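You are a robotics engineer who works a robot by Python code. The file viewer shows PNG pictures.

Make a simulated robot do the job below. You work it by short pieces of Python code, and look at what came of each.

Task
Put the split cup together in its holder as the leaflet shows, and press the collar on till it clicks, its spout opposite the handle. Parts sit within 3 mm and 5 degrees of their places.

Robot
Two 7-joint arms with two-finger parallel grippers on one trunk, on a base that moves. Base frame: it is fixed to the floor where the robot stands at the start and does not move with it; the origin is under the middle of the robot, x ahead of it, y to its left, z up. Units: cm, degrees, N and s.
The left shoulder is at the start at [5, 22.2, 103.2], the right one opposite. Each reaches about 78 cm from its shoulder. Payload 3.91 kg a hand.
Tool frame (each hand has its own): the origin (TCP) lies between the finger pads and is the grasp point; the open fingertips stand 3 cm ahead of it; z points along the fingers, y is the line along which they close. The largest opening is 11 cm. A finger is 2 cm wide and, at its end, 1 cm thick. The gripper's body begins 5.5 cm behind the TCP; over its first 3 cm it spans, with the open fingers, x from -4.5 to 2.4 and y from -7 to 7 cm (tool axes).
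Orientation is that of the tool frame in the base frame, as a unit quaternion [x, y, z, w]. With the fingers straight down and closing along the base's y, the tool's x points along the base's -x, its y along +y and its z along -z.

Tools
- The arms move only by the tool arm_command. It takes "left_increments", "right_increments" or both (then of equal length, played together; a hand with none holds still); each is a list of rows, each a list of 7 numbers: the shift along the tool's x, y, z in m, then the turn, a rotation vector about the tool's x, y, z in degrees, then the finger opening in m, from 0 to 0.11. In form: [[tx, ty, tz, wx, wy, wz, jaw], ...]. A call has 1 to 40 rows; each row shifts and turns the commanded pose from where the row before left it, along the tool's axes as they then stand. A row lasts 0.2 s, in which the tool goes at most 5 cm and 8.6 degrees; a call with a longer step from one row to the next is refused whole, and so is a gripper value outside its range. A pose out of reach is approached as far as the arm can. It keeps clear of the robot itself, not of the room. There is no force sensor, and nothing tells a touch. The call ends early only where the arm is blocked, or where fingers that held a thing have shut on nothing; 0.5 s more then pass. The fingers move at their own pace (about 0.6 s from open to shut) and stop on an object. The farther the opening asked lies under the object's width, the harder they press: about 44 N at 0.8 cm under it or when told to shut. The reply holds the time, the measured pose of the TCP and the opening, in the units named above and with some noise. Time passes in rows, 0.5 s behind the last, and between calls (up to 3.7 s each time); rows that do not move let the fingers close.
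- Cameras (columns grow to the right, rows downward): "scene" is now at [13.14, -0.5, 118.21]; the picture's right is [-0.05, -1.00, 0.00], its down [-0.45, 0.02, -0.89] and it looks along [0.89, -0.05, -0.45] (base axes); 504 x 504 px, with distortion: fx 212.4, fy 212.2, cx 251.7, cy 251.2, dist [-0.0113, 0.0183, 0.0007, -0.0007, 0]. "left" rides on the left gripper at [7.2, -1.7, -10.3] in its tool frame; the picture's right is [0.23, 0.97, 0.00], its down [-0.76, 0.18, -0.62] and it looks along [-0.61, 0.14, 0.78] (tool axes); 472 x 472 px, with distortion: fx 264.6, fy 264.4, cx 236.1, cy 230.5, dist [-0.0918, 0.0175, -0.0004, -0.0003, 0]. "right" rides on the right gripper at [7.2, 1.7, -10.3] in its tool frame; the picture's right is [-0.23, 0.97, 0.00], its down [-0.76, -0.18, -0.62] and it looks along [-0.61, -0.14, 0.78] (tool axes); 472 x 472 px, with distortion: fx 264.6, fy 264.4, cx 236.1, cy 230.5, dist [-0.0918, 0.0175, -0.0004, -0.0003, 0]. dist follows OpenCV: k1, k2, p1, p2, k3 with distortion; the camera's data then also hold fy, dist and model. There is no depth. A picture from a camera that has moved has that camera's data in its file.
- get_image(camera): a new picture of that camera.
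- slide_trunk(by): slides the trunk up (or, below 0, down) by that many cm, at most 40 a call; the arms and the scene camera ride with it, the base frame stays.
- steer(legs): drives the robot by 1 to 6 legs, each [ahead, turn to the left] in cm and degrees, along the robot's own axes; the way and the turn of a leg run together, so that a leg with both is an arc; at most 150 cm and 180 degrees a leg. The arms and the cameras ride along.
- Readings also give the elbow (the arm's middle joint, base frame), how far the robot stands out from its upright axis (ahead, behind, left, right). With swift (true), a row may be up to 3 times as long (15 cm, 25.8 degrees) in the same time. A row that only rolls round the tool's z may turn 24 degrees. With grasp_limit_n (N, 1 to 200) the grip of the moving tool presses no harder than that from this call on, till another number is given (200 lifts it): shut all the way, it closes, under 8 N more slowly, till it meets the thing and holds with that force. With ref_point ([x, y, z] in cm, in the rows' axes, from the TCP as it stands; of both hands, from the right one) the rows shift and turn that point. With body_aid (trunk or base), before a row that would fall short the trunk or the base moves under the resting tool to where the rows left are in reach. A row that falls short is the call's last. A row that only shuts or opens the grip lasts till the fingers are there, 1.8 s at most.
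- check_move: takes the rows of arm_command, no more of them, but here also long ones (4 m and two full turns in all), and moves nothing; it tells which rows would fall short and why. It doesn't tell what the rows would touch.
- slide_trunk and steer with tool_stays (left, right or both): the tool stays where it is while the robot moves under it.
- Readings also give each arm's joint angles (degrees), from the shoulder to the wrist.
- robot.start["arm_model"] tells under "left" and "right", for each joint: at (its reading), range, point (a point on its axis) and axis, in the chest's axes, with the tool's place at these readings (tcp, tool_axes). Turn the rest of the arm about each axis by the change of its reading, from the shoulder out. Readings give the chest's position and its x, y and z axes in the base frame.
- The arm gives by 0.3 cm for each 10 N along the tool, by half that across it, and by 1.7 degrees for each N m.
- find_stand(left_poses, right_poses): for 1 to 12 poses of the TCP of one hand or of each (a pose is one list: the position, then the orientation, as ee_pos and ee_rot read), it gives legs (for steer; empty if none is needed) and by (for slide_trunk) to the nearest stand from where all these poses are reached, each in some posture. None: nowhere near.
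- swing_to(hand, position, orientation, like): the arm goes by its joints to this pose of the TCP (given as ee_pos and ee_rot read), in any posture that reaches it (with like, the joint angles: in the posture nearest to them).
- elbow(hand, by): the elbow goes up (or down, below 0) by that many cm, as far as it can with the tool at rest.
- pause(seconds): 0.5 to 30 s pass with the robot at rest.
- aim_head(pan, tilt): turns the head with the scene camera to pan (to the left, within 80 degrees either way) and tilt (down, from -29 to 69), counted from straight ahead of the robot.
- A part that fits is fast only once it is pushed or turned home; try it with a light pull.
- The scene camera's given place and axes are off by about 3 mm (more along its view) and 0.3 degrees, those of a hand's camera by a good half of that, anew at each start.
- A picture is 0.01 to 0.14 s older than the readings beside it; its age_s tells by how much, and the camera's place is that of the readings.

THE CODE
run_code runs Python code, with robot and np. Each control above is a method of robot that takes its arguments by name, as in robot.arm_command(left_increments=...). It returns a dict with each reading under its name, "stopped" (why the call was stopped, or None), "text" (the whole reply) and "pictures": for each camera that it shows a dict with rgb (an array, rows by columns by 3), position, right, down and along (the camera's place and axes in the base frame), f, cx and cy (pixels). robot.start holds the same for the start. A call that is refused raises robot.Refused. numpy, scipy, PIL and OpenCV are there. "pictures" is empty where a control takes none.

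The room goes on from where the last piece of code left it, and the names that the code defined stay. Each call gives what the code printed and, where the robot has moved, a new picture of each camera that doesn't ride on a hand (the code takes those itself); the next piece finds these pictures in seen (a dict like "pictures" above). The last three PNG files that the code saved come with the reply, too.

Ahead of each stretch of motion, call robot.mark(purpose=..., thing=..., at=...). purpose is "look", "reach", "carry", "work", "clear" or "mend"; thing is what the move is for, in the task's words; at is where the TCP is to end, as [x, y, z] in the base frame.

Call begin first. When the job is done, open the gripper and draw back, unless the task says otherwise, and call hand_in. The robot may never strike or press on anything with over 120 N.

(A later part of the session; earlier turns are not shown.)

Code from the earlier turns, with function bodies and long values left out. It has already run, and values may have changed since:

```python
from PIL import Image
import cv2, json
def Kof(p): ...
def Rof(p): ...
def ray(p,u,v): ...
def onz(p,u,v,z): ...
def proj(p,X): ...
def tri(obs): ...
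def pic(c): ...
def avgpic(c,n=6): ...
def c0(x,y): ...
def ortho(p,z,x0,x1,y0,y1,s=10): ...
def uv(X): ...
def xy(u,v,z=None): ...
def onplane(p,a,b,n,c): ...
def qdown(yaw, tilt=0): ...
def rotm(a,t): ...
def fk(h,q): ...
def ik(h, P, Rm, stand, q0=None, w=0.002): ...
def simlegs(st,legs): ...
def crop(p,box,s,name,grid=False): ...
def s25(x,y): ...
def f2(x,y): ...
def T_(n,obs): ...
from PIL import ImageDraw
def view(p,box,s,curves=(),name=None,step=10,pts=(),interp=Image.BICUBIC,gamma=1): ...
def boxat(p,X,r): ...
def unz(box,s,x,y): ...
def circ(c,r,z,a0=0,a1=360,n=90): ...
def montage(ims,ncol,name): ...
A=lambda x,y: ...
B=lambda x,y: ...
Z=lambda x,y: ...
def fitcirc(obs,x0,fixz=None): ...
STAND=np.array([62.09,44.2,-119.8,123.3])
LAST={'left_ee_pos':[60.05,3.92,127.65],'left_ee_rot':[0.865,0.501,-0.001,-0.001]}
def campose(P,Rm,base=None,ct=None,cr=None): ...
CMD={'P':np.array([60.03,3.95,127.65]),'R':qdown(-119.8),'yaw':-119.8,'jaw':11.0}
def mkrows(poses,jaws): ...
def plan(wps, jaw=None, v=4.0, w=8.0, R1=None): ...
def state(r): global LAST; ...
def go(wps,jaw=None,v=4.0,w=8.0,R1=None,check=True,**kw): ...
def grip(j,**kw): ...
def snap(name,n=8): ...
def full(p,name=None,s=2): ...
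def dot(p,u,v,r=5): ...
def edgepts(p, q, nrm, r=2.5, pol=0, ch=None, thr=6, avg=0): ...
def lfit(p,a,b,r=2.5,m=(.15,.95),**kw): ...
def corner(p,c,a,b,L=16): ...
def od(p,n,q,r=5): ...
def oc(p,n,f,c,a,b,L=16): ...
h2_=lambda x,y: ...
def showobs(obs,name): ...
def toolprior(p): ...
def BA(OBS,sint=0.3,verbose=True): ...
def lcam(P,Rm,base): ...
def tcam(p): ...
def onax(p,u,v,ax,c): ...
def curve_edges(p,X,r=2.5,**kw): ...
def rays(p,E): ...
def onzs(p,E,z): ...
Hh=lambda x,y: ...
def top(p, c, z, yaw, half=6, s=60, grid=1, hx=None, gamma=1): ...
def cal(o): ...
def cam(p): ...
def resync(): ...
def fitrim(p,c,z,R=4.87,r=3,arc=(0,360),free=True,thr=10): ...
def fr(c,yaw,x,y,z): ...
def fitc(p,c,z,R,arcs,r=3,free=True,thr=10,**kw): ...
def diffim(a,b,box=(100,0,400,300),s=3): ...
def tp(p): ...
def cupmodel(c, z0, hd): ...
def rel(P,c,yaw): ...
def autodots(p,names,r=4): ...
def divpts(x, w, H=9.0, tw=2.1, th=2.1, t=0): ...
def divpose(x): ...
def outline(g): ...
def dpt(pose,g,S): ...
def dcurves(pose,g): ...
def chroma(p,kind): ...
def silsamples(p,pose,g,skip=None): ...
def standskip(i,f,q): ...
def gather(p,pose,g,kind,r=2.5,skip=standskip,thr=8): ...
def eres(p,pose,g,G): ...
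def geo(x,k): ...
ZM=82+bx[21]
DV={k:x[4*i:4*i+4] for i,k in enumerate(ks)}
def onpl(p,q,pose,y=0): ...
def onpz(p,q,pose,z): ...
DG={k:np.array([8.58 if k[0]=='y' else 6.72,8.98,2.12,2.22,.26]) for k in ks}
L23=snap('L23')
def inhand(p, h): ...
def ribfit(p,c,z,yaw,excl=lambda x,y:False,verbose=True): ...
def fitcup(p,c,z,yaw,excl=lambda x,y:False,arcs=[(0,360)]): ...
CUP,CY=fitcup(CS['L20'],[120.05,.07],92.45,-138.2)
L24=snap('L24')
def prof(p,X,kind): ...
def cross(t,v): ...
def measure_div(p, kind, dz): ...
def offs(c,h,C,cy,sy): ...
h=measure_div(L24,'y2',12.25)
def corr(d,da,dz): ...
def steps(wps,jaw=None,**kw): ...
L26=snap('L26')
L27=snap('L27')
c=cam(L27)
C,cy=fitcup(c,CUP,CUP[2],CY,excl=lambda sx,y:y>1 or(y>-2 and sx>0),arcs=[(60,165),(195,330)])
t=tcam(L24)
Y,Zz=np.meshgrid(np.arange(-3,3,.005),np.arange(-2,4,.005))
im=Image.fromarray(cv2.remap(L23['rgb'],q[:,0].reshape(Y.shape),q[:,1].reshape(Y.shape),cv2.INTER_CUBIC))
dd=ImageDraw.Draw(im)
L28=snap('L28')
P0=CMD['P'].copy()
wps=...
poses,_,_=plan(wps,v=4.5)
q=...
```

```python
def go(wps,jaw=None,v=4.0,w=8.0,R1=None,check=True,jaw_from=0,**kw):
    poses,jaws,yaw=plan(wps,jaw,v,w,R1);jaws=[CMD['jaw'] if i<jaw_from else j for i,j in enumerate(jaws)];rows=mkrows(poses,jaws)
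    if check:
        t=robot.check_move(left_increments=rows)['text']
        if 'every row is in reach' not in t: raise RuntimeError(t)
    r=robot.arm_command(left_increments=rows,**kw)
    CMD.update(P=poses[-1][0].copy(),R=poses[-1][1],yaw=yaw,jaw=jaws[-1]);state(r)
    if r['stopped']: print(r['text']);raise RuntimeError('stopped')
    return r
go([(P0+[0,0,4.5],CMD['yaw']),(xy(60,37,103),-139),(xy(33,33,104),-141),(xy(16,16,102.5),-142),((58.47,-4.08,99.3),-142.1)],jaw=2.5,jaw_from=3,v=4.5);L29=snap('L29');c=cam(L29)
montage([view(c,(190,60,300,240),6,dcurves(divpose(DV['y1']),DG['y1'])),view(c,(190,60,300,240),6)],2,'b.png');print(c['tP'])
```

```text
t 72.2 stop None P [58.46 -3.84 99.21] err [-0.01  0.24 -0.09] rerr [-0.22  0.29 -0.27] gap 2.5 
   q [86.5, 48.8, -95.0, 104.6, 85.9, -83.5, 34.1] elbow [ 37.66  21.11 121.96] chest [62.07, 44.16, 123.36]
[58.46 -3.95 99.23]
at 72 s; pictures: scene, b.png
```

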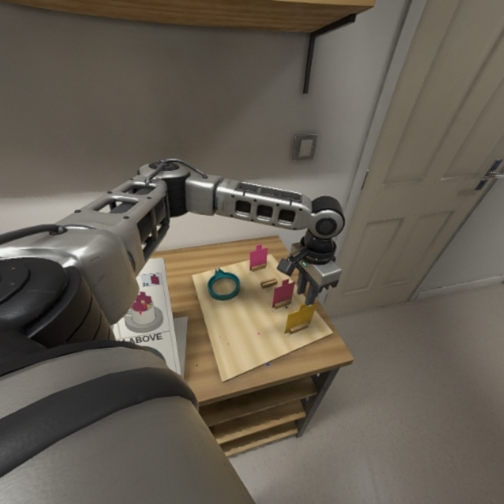

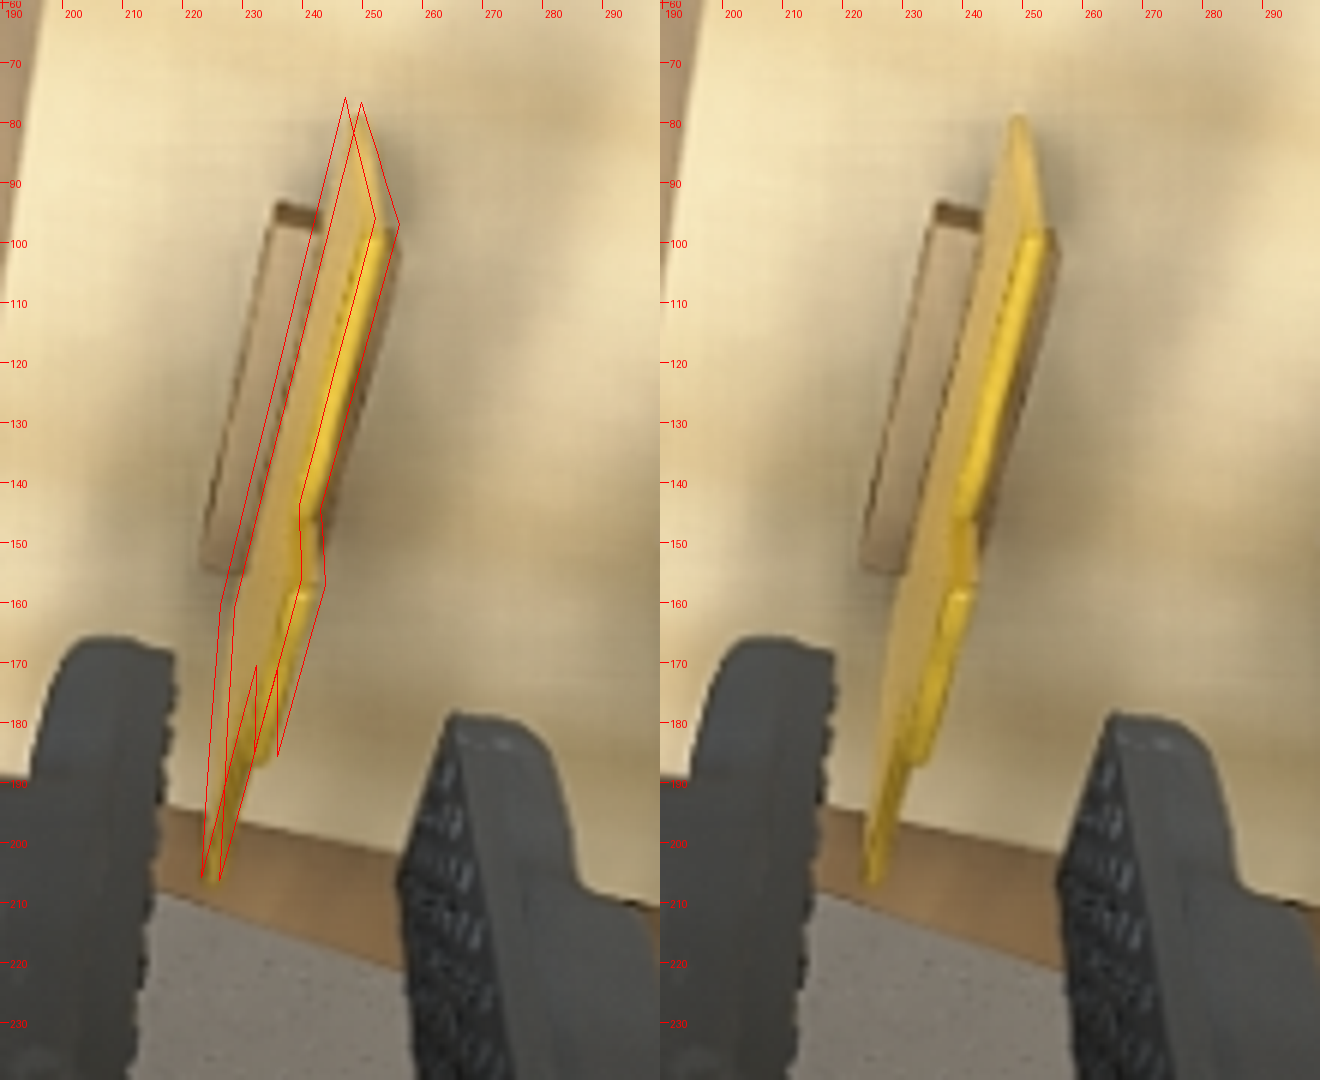

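```python
g_=lambda x,y,z:onz(c,*unz((190,60),6,x-660,y),ZM+z)
nb,nt,ft=g_(1018,115,0),g_(1036,229,8.98),g_(873,887,8.98)
ax=(nt-ft)[:2];w=np.linalg.norm(ax);ax/=w;ya=np.degrees(np.arctan2(ax[1],ax[0]));tc=(nt+ft)/2;bc=nb[:2]-ax*w/2
print(w,ya,tc,bc,rel(bc,tc,ya))
foot=fr(tc,ya,0,rel(bc,tc,ya)[1],95.2);tg=foot-np.r_[c['tP'][:2]-CMD['P'][:2],0]*.8;print(foot,tg)
assert np.linalg.norm(tg[:2]-CMD['P'][:2])<.6 and abs(ya-38)<2
go([(tg,ya-180)],jaw=2.0,v=2.5);L30=snap('L30')
grip(0);L31=snap('L31')
dz=cam(L31)['tP'][2]-ZM;print(dz)
t=tcam(L31);h0=np.array([0,0,dz,0,0,0])
montage([view(L30,(190,70,300,270),5.5),view(t,(190,70,300,270),5.5,dcurves(inhand(t,h0),DG['y1']))],2,'a.png')
```

```text
8.598294883541856 38.20183612058965 [58.36 -4.03 91.58] [58.42 -4.24] [-0.09 -0.2 ]
[58.49 -4.19 95.2 ] [58.49 -4.3  95.2 ]
t 73.1 stop None P [58.67 -4.11 95.2 ] err [0.18 0.19 0.  ] rerr [-0.11  0.32 -0.08] gap 2.01 
   q [81.8, 47.8, -96.6, 102.2, 81.9, -79.1, 33.5] elbow [ 37.2   21.2  120.12] chest [62.06, 44.16, 123.36]
t 73.8 stop None P [58.45 -4.16 95.14] err [-0.04  0.14 -0.06] rerr [-0.11  0.32 -0.08] gap 0.14 
   q [81.8, 47.9, -96.5, 102.2, 81.9, -79.2, 33.4] elbow [ 37.2   21.2  120.12] chest [62.06, 44.15, 123.36]
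12.537559382975374
at 74 s; pictures: scene, a.png
```

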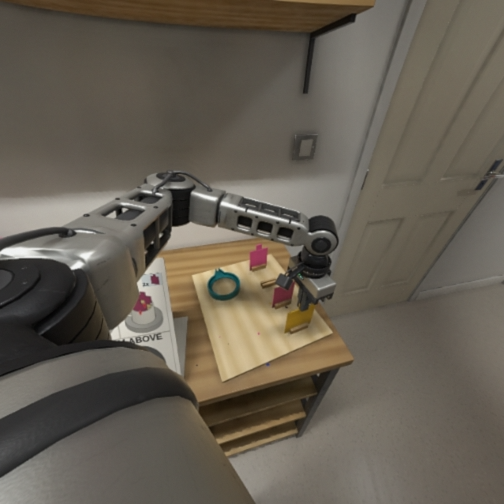

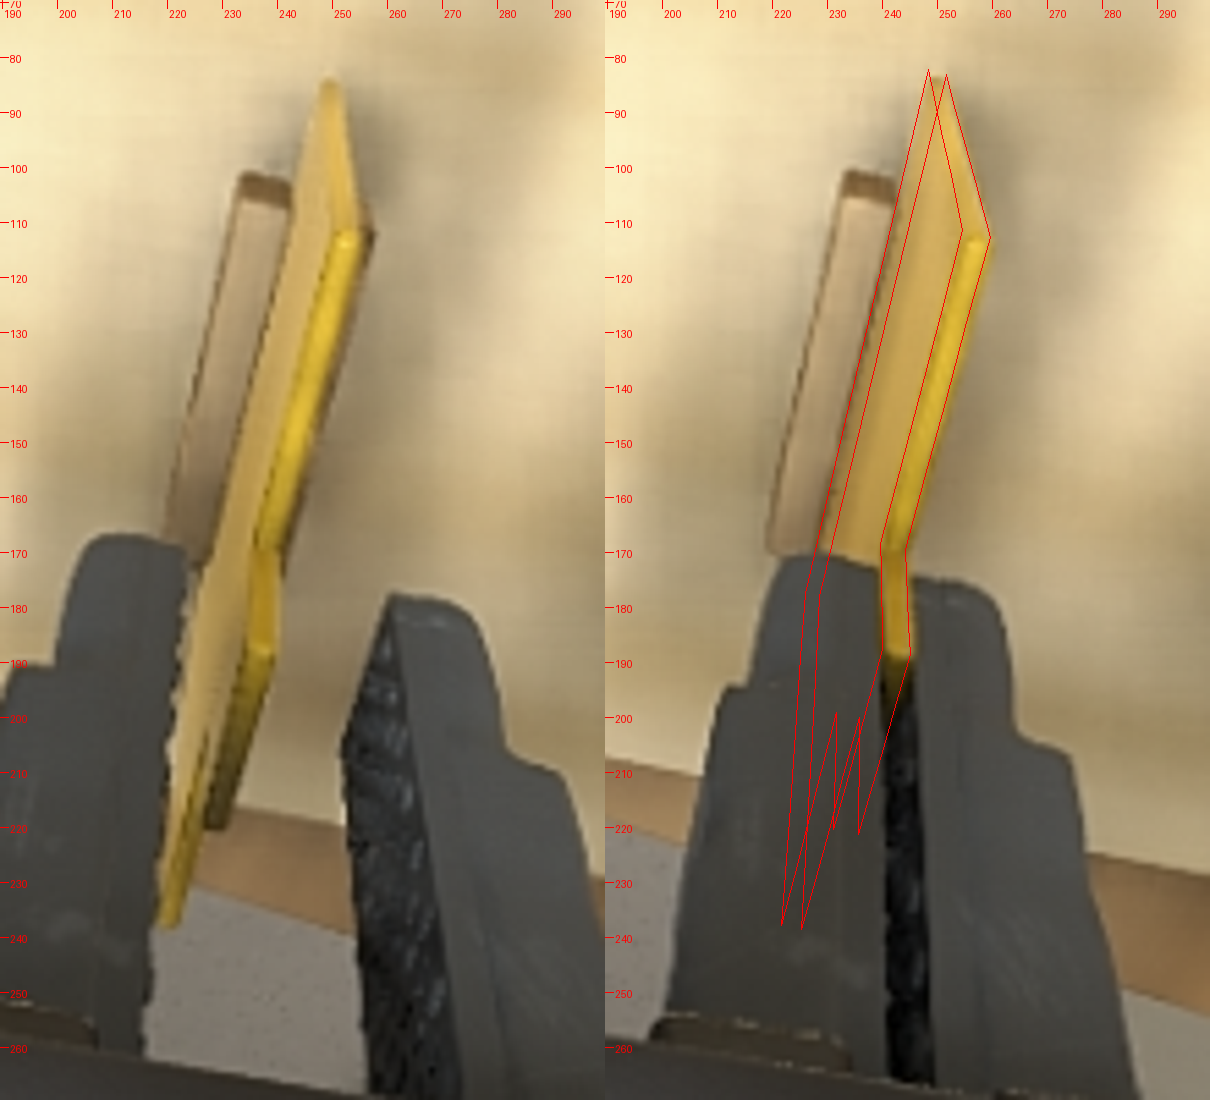

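```python
OFF=np.array([-.11,-.11,0]);CY=-137.95
robot.mark(purpose='carry',thing='the second yellow divider into its slot',at=[float(a) for a in fr(CUP,CY,0,-.888,95.8)])
tgt=fr(CUP,CY,-.05,-.888,CUP[2]+dz+.4)+OFF
P0=CMD['P'].copy()
wps=[(P0+[0,0,5],CMD['yaw']),(xy(15,13.5,106),-141.8),(xy(22,22,108),-141.5),(xy(34,33,108),-141),(xy(58,37,108),-138.5),(fr(tgt,CY,1.5,0,107.3),CY+.05),(tgt,CY+.05)]
go(wps,v=4.2);L32=snap('L32');c=cam(L32)
h=measure_div(L32,'y1',dz)
ex=lambda sx,y:(-1.5<y<2 and sx>0) or (-1<y<2 and sx<0)
C,cy=fitcup(c,CUP,CUP[2],CY,excl=ex,arcs=[(35,165),(195,335)])
h[0]+=.03;d,da=offs(c,h,C,cy,-.888)
top(c,C,C[2],cy,5.5,100).save('b.png')
```

```text
t 78.1 stop None P [119.41   0.77 105.49] err [-0.02  0.11  0.05] rerr [-0.19  0.17  0.01] gap 0.14 
   q [96.1, 121.1, -88.7, 73.8, 84.9, -95.4, -65.8] elbow [ 70.07   7.51 122.17] chest [62.06, 44.15, 123.39]
in hand: bottom y 0.013 yaw 0.11 near-bottom dx -0.064 | top y 0.021 near-top dx -0.030
circle [120.111, -0.017, 4.901] 134 0.007
ribs 9 dy -0.031 dyaw 0.27 scale 0.0032 res 0.006 width 0.210
cup [120.099, 0.022, 92.552] -137.68
offset along 0.011 across -0.068 yaw -0.34 height 0.37
at 78 s; pictures: scene, b.png
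```

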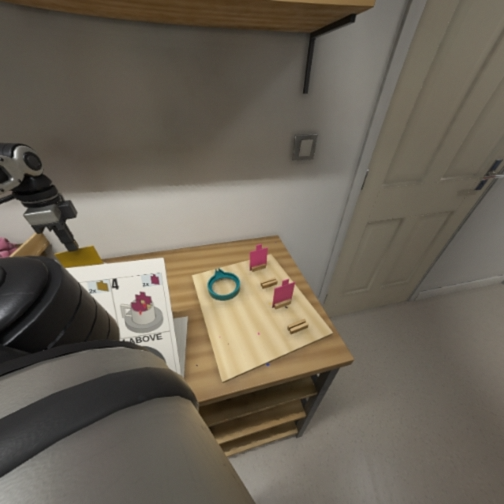

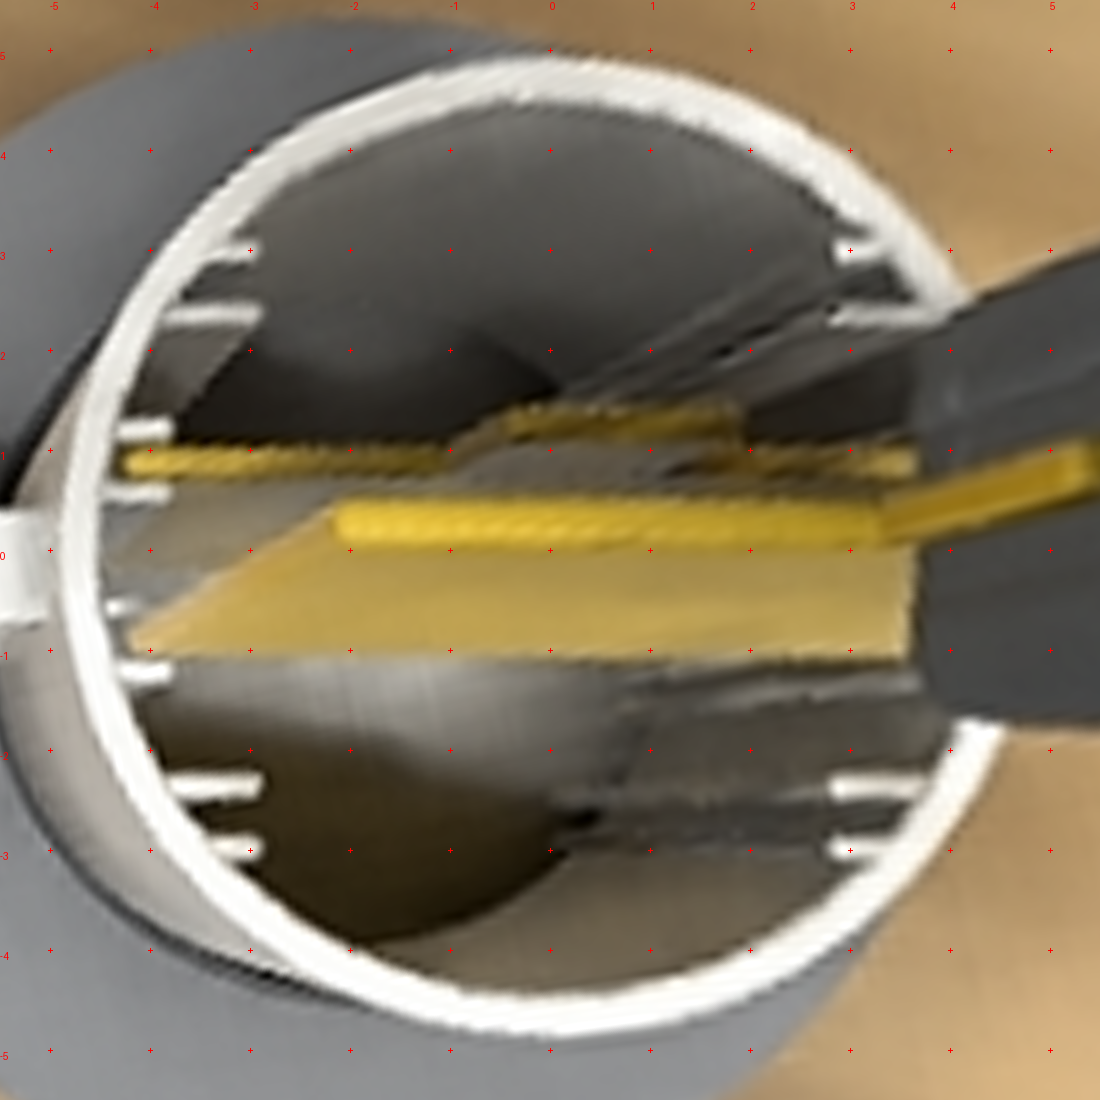

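```python
steps([corr(d*.6,da*.7,-.1),corr(d*.6,da*.7,-.4),corr(d*.6,da*.7,-.78)]);L33=snap('L33');c=cam(L33)
C,cy=fitcup(c,CUP,CUP[2],CY,excl=ex,arcs=[(35,165),(195,335)])
measure_div(L33,'y1',dz);d,da=offs(c,h,C,cy,-.888)
top(c,C,C[2],cy,5.5,80).save('b.png')
```

```text
t 79.0 stop None P [119.37   0.74 104.7 ] err [-0.09  0.1   0.04] rerr [ 0.02  0.26 -0.23] gap 0.14 
   q [96.4, 120.9, -90.2, 73.5, 85.1, -94.2, -65.4] elbow [ 70.04   7.83 121.5 ] chest [62.06, 44.15, 123.38]
circle [120.036, 0.056, 4.894] 134 0.008
ribs 9 dy -0.035 dyaw 0.15 scale 0.0060 res 0.007 width 0.200
cup [120.015, 0.087, 92.517] -137.8
in hand: bottom y 0.013 yaw 0.19 near-bottom dx -0.069 | top y 0.025 near-top dx -0.030
offset along 0.048 across 0.044 yaw 0.13 height -0.38
at 79 s; pictures: scene, b.png
```

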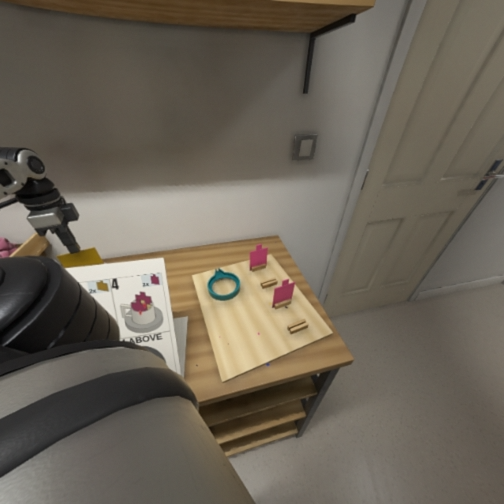

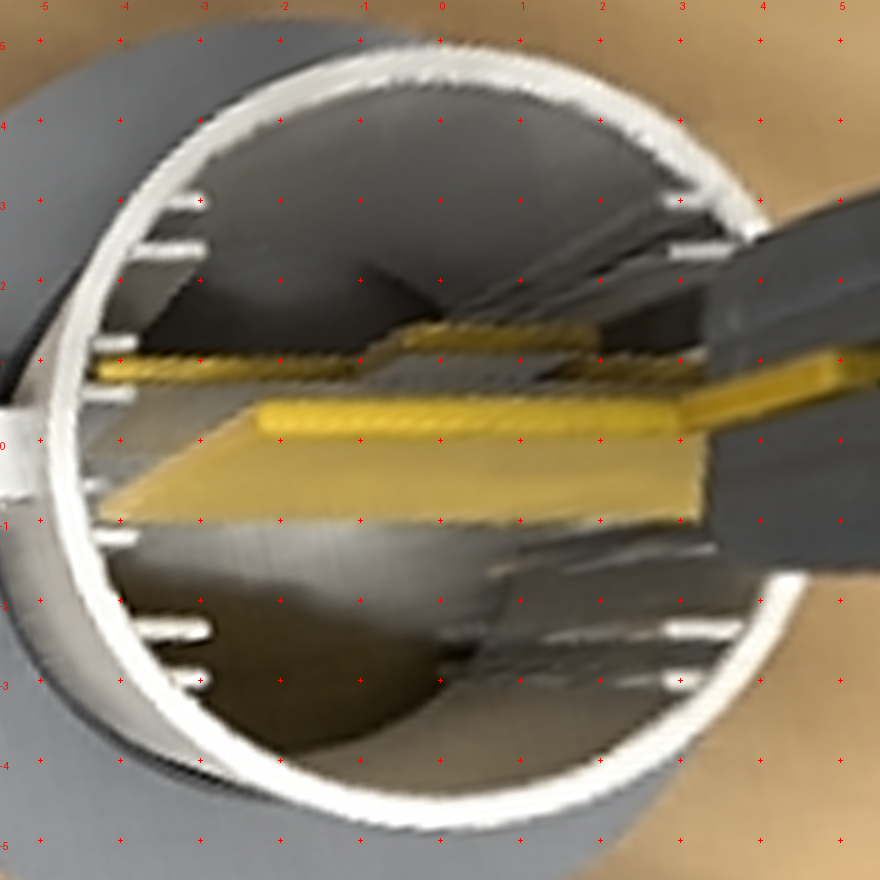

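```python
zf=95.42+dz-12.25
go([corr(d*.7,0,-1),corr(d*.7,0,zf-CMD['P'][2])],v=1.5);L34=snap('L34');c=cam(L34)
view(c,(160,70,340,260),6,dcurves(inhand(c,h),DG['y1']),name='a.png')
C,cy=fitcup(c,CUP,CUP[2],CY,excl=lambda sx,y:sx>0,arcs=[(45,165),(195,310)]);d,da=offs(c,h,C,CY,-.888)
```

```text
t 80.7 stop None P [119.42   0.63  95.78] err [-0.05 -0.05  0.07] rerr [ 0.02  0.25 -0.33] gap 0.14 
   q [103.1, 120.5, -109.0, 70.6, 86.0, -80.7, -66.2] elbow [ 69.45   7.95 119.68] chest [62.05, 44.17, 123.4]
circle [120.098, 0.093, 4.854] 116 0.006
ribs 8 dy -0.052 dyaw -0.06 scale 0.0030 res 0.005 width 0.205
cup [120.035, 0.079, 92.398] -138.01
offset along -0.012 across 0.073 yaw 0.34 height -9.20
at 81 s; pictures: scene, a.png
```

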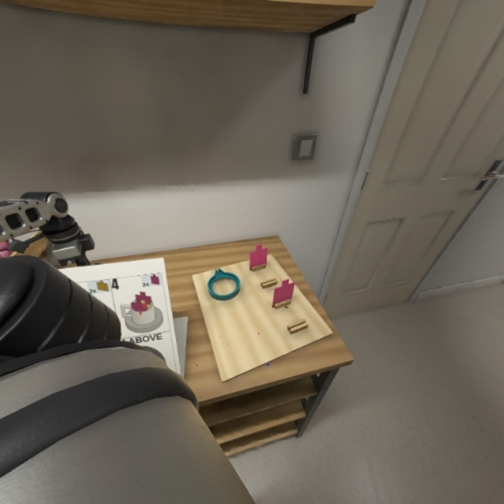

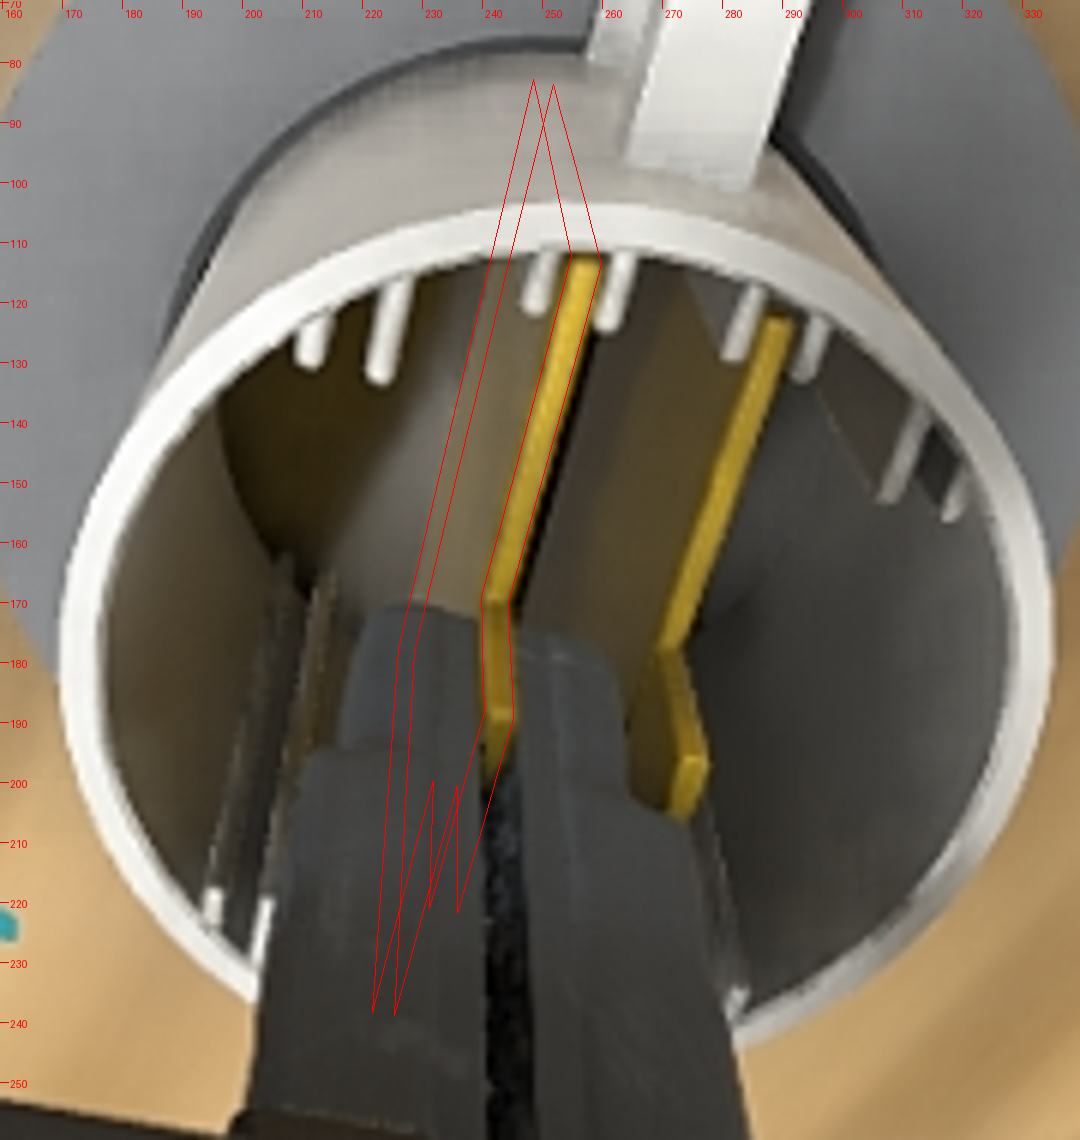

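```python
robot.mark(purpose='clear',thing='the second yellow divider',at=[119.4,0.7,101])
grip(0.65);L35=snap('L35')
assert LAST['left_finger_gap']>0.45
P0=CMD['P'].copy()
robot.mark(purpose='reach',thing='the first pink divider',at=[64.0,-11.2,95.2])
go([(P0+[0,0,4.5],CMD['yaw']),(xy(60,36.5,103),-139),(xy(33,33,103.5),-141),(xy(17,23,102),-142),((64.02,-11.32,99.3),-142.0)],jaw=2.5,jaw_from=3,v=4.5);L36=snap('L36');c=cam(L36)
montage([view(L35,(200,90,300,220),6),diffim(L34,L35,(200,90,300,220),6)],2,'a.png')
montage([view(c,(190,60,300,240),6,dcurves(divpose(DV['p1']),DG['p1'])),view(c,(190,60,300,240),6)],2,'b.png');print(c['tP'])
```

```text
t 81.3 stop None P [119.41   0.61  95.76] err [-0.06 -0.07  0.05] rerr [ 0.02  0.26 -0.23] gap 0.76 
   q [103.0, 120.6, -109.0, 70.7, 86.0, -80.7, -66.2] elbow [ 69.45   7.95 119.68] chest [62.07, 44.15, 123.39]
t 85.0 stop None P [ 64.18 -11.21  99.23] err [ 0.16  0.11 -0.07] rerr [ 0.11  0.04 -0.07] gap 2.53 
   q [92.9, 54.7, -103.4, 93.8, 91.0, -78.9, 16.5] elbow [ 40.58  21.92 123.76] chest [62.04, 44.14, 123.14]
[ 64.15 -11.22  99.26]
at 85 s; pictures: scene, a.png, b.png
```

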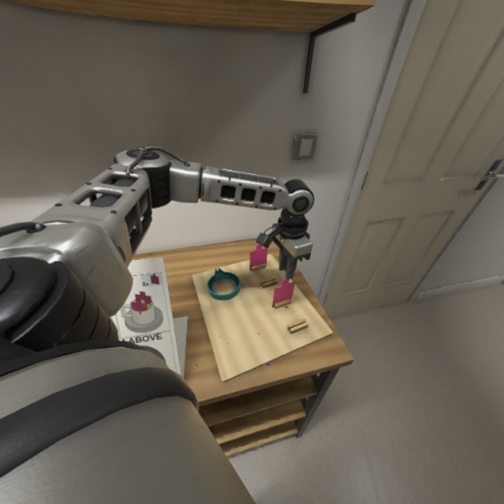

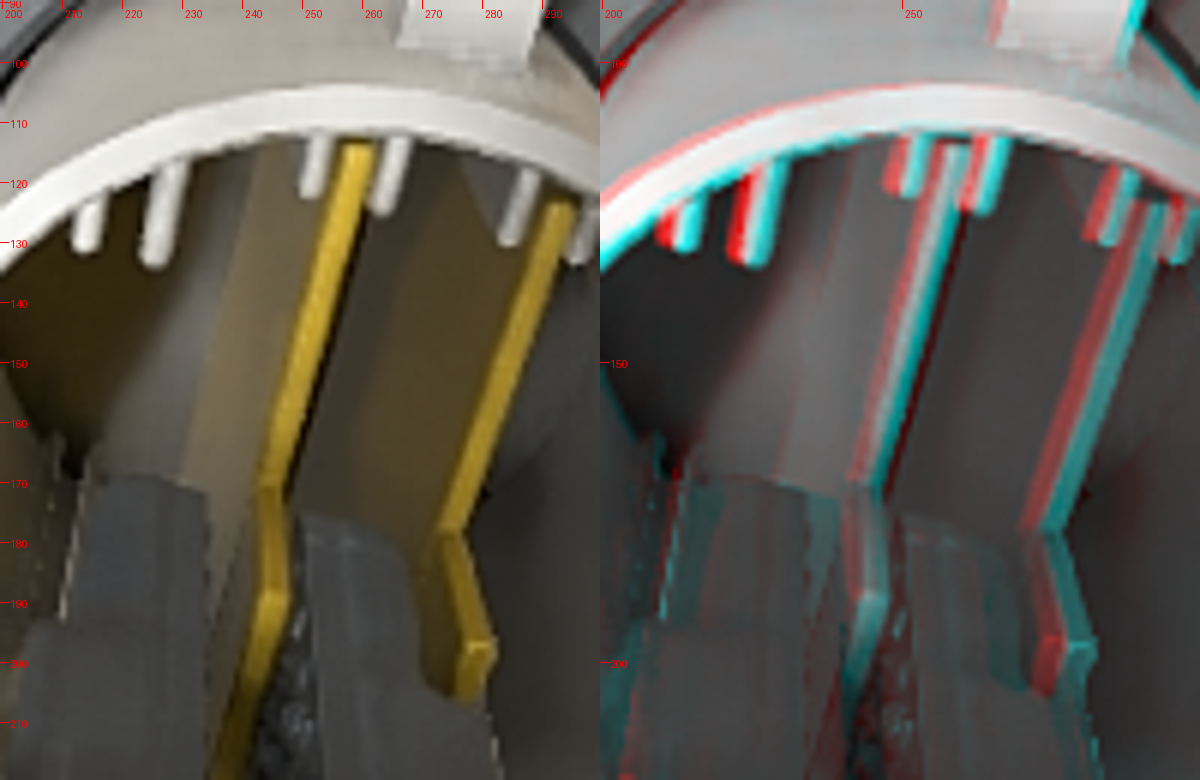

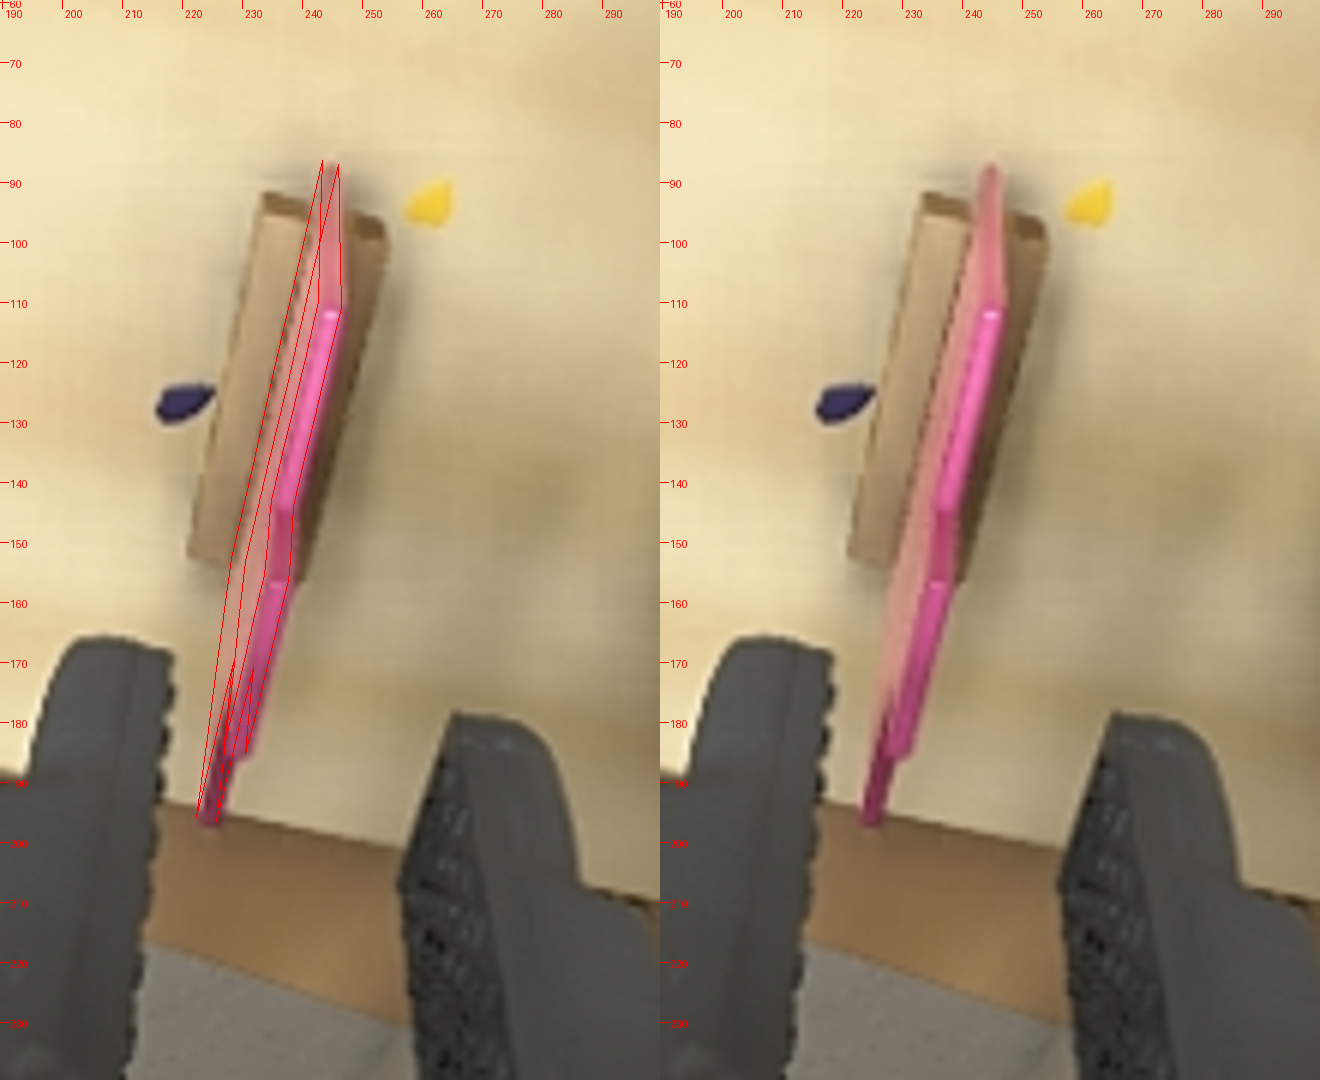

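```python
def pick(k,c,pts,z):
    g_=lambda x,y,z:onz(c,*unz((190,60),6,x-660,y),ZM+z)
    nb,nt,ft=g_(*pts[0],0),g_(*pts[1],8.98),g_(*pts[2],8.98)
    ax=(nt-ft)[:2];w=np.linalg.norm(ax);ax/=w;ya=np.degrees(np.arctan2(ax[1],ax[0]));tc=(nt+ft)/2;bc=nb[:2]-ax*w/2
    print(w,ya,tc,bc,rel(bc,tc,ya))
    foot=fr(tc,ya,0,rel(bc,tc,ya)[1],z);tg=foot-np.r_[c['tP'][:2]-CMD['P'][:2],0]*.8;print(foot,tg)
    assert np.linalg.norm(tg[:2]-CMD['P'][:2])<.6 and abs(ya-38)<2
    go([(tg,ya-180)],jaw=2.0,v=2.5);a=snap(k+'o')
    grip(0);b=snap(k+'c')
    dz=(cam(a)['tP'][2]+cam(b)['tP'][2])/2-ZM;print(dz)
    t=tcam(b);h0=np.array([0,0,dz,0,0,0])
    montage([view(a,(190,70,300,270),5.5),view(t,(190,70,300,270),5.5,dcurves(inhand(t,h0),DG[k]))],2,'a.png');return dz,a
dz,Lo=pick('p1',c,[(991,163),(992,308),(870,828)],95.3)
```

```text
6.8080930488968345 38.38584714010547 [ 63.87 -11.11  91.58] [ 64.01 -11.26] [ 0.02 -0.2 ]
[ 63.99 -11.27  95.3 ] [ 63.89 -11.35  95.3 ]
t 85.8 stop None P [ 63.98 -11.28  94.99] err [ 0.09  0.07 -0.31] rerr [ 0.07  0.15 -0.15] gap 2.03 
   q [88.0, 53.2, -104.2, 91.6, 88.3, -74.3, 17.0] elbow [ 40.15  21.72 122.  ] chest [62.03, 44.13, 123.15]
t 86.4 stop None P [ 63.97 -11.28  95.03] err [ 0.08  0.07 -0.27] rerr [ 0.07  0.15 -0.15] gap 0.17 
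   q [88.0, 53.2, -104.2, 91.6, 88.3, -74.3, 17.0] elbow [ 40.15  21.72 122.  ] chest [62.02, 44.13, 123.14]
12.52878657558243
at 86 s; pictures: scene, a.png
```

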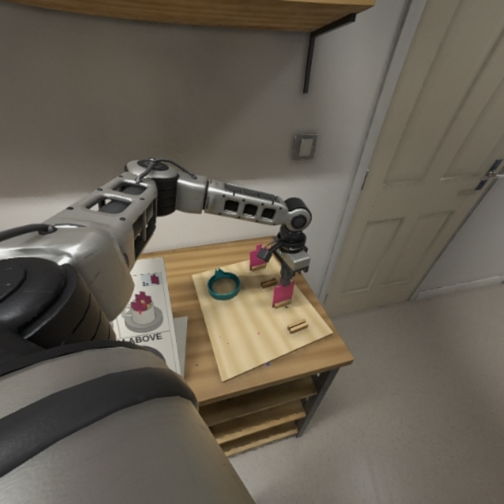

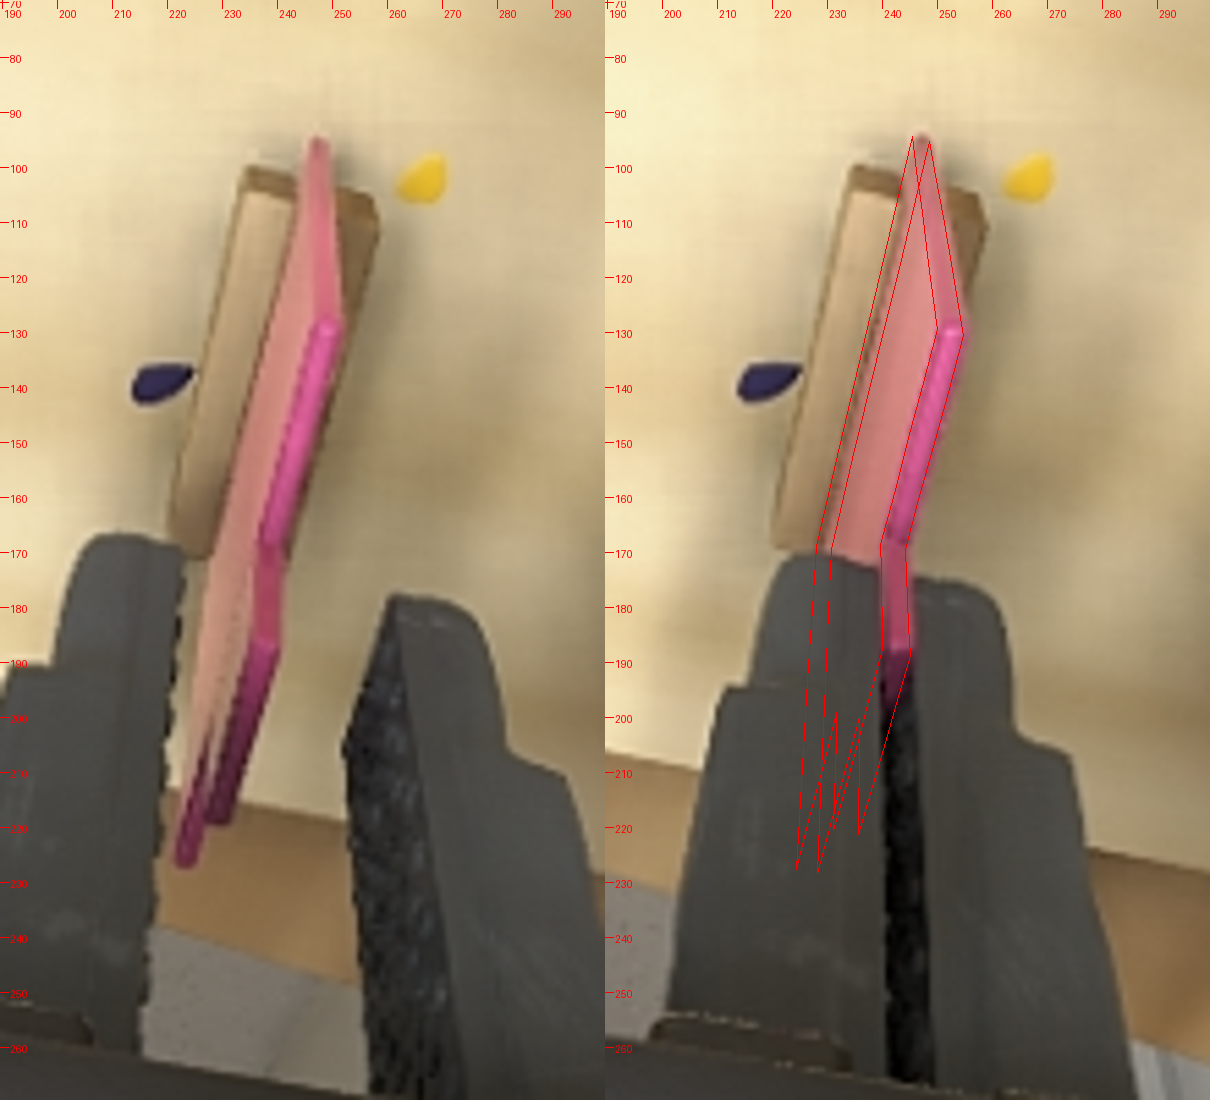

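```python
dz=12.56
t=tcam(Lo);e=[onax(t,*unz((190,70),5.5,*q),2,dz-8.98) for q in[(329,319),(184,868)]];cx_=(e[0][0]+e[1][0])/2;print(e,cx_)
SY=-2.662
robot.mark(purpose='carry',thing='the first pink divider into its slot',at=[float(a) for a in fr(CUP,CY,0,SY,95.8)])
tgt=fr(CUP,CY,cx_-.06,SY+.02,CUP[2]+dz+.4)+OFF
P0=CMD['P'].copy()
wps=[(P0+[0,0,4],CMD['yaw']),(xy(20,25,105),-141.5),(xy(34,33,108),-141),(xy(58,36.3,108.3),-138.5),(fr(tgt,CY,1.5,0,107.5),CY+.1),(tgt,CY+.1)]
go(wps,v=4.2);L39=snap('L39');c=cam(L39)
h=measure_div(L39,'p1',dz)
ex=lambda sx,y:(y<0 and sx>0) or (-2.5<y<-1 and sx<0)
C,cy=fitcup(c,CUP,CUP[2],CY,excl=ex,arcs=[(15,165),(195,305)])
h[0]=(h[0]+cx_)/2;d,da=offs(c,h,C,cy,SY)
top(c,C,C[2],cy,5.5,100).save('b.png')
```

```text
[array([ 3.44, -0.18,  3.58]), array([-3.38, -0.22,  3.58])] 0.027589156079793398
t 90.3 stop None P [118.42   2.1  105.47] err [0.18 0.15 0.01] rerr [-0.04  0.11 -0.05] gap 0.17 
   q [97.6, 124.3, -88.8, 79.1, 84.3, -96.6, -63.7] elbow [ 70.45   6.44 121.25] chest [62.09, 44.24, 123.28]
in hand: bottom y 0.003 yaw -0.10 near-bottom dx 0.033 | top y 0.022 near-top dx 0.040
circle [120.161, -0.032, 4.893] 128 0.007
ribs 9 dy -0.042 dyaw 0.49 scale 0.0068 res 0.008 width 0.200
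cup [120.135, 0.004, 92.516] -137.46
offset along -0.138 across -0.072 yaw -0.25 height 0.35
at 90 s; pictures: scene, b.png
```

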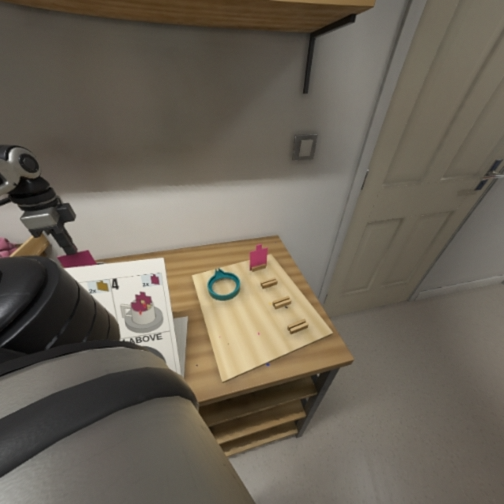

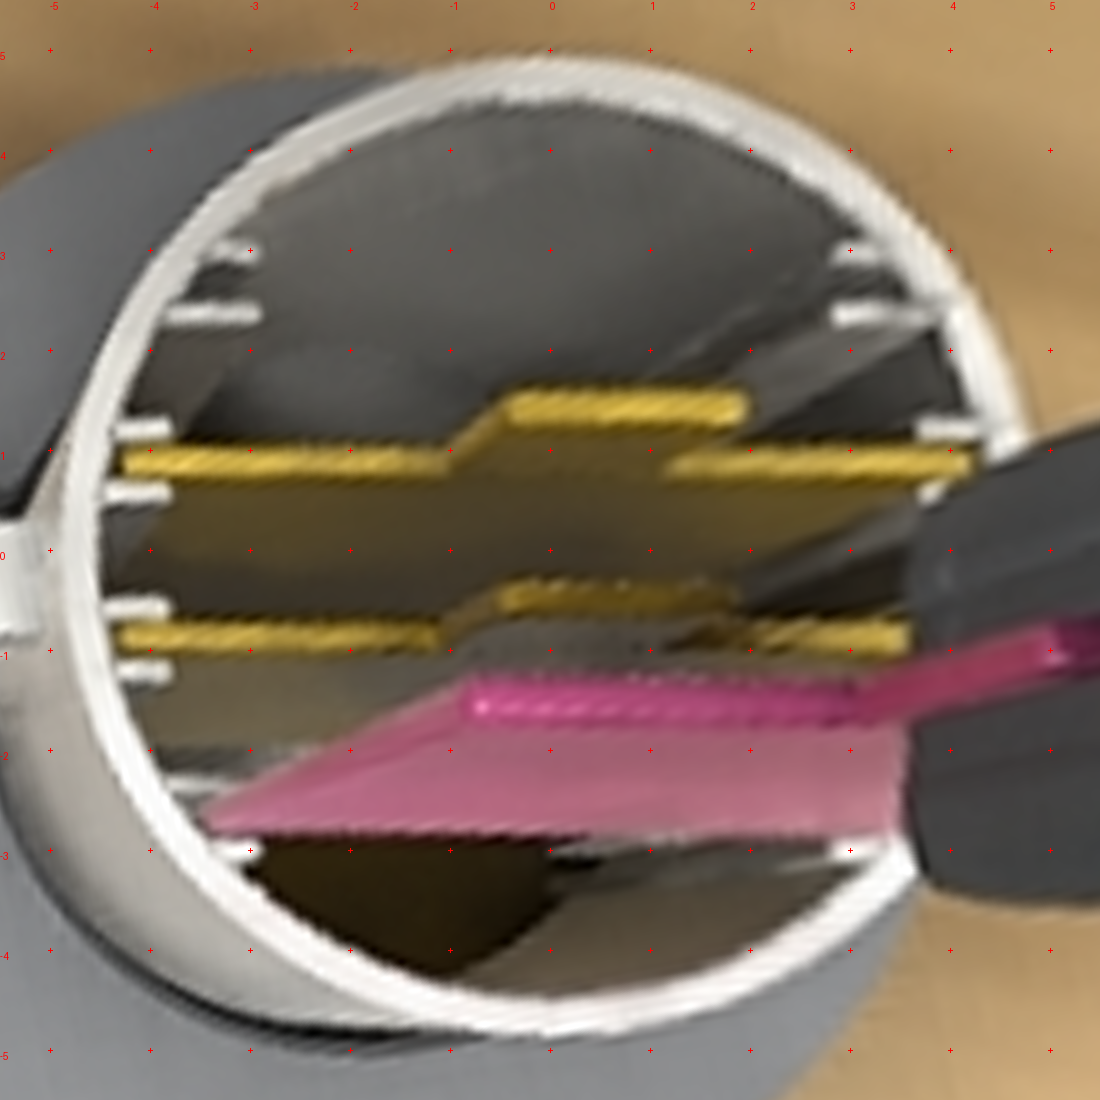

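```python
dd_=np.array([-.115,-.045])
steps([corr(dd_,da*.5,-.08),corr(dd_,da*.5,-.2),corr(dd_,da*.5,-.48),corr(dd_,da*.5,-.76)]);L40=snap('L40');c=cam(L40)
C,cy=fitcup(c,CUP,CUP[2],CY,excl=ex,arcs=[(15,165),(195,305)])
measure_div(L40,'p1',dz);d,da=offs(c,h,C,cy,SY)
top(c,C,C[2],cy,5.5,80).save('b.png')
```

```text
t 91.6 stop None P [118.19   1.93 104.71] err [0.   0.09 0.01] rerr [-0.04  0.11  0.08] gap 0.17 
   q [97.9, 124.3, -90.3, 79.4, 84.4, -95.4, -63.2] elbow [ 71.17   6.32 120.8 ] chest [62.08, 44.23, 123.28]
circle [120.176, -0.067, 4.891] 129 0.007
ribs 10 dy -0.038 dyaw 0.45 scale 0.0027 res 0.009 width 0.205
cup [120.151, -0.037, 92.506] -137.5
in hand: bottom y 0.008 yaw -0.02 near-bottom dx 0.032 | top y 0.025 near-top dx 0.040
offset along 0.052 across -0.116 yaw -0.19 height -0.36
at 92 s; pictures: scene, b.png
```

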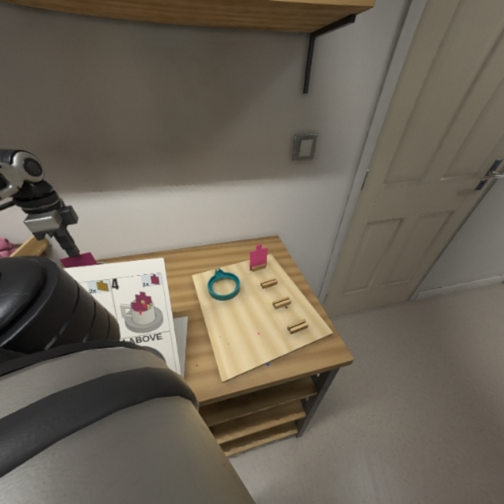

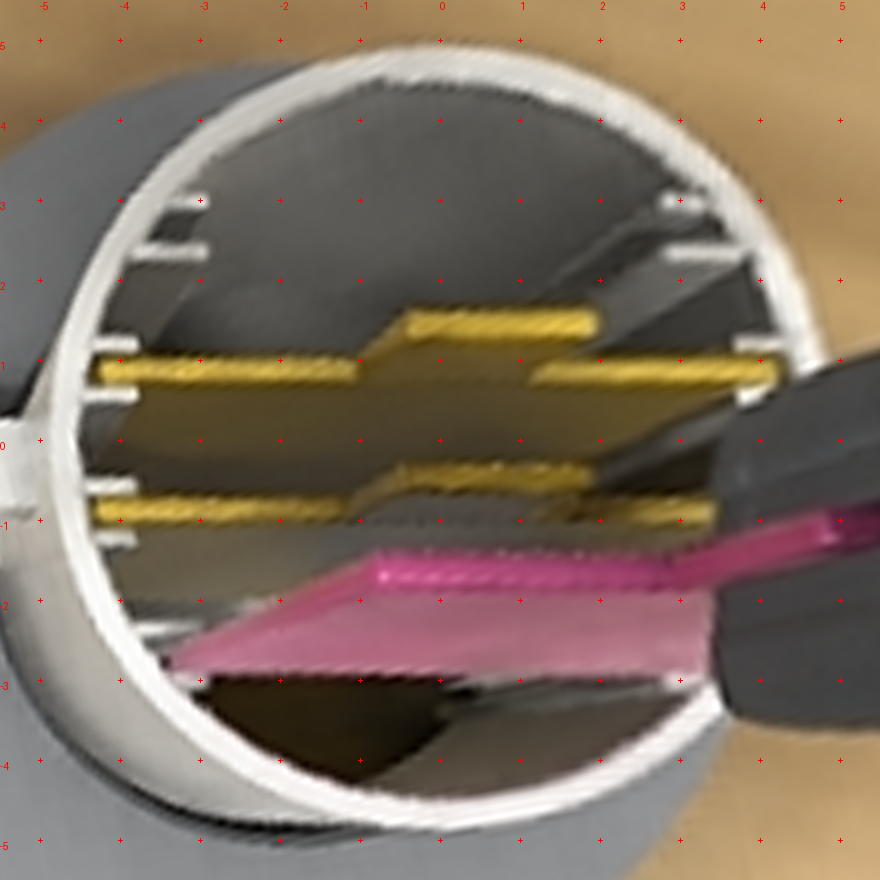

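```python
zf=95.42+dz-12.25
go([corr(d*.6,da*.5,-.7),corr(d*.5,da*.5,zf-CMD['P'][2])],v=1.4);L41=snap('L41');c=cam(L41)
view(c,(180,70,380,270),5.5,dcurves(inhand(c,h),DG['p1']),name='a.png')
C,cy=fitcup(c,CUP,CUP[2],CY,excl=lambda sx,y:sx>0 and y<2,arcs=[(30,165),(195,290)]);d,da=offs(c,h,C,cy,SY)
```

```text
t 93.5 stop None P [118.37   1.94  95.89] err [0.12 0.12 0.16] rerr [-0.04  0.11  0.17] gap 0.17 
   q [104.6, 124.2, -108.3, 76.4, 83.3, -82.2, -64.1] elbow [ 70.38   6.57 119.04] chest [62.08, 44.25, 123.41]
circle [120.219, 0.034, 4.855] 112 0.005
ribs 9 dy -0.051 dyaw 0.14 scale 0.0004 res 0.007 width 0.200
cup [120.167, 0.013, 92.403] -137.81
offset along -0.005 across 0.035 yaw 0.16 height -9.16
at 93 s; pictures: scene, a.png
```

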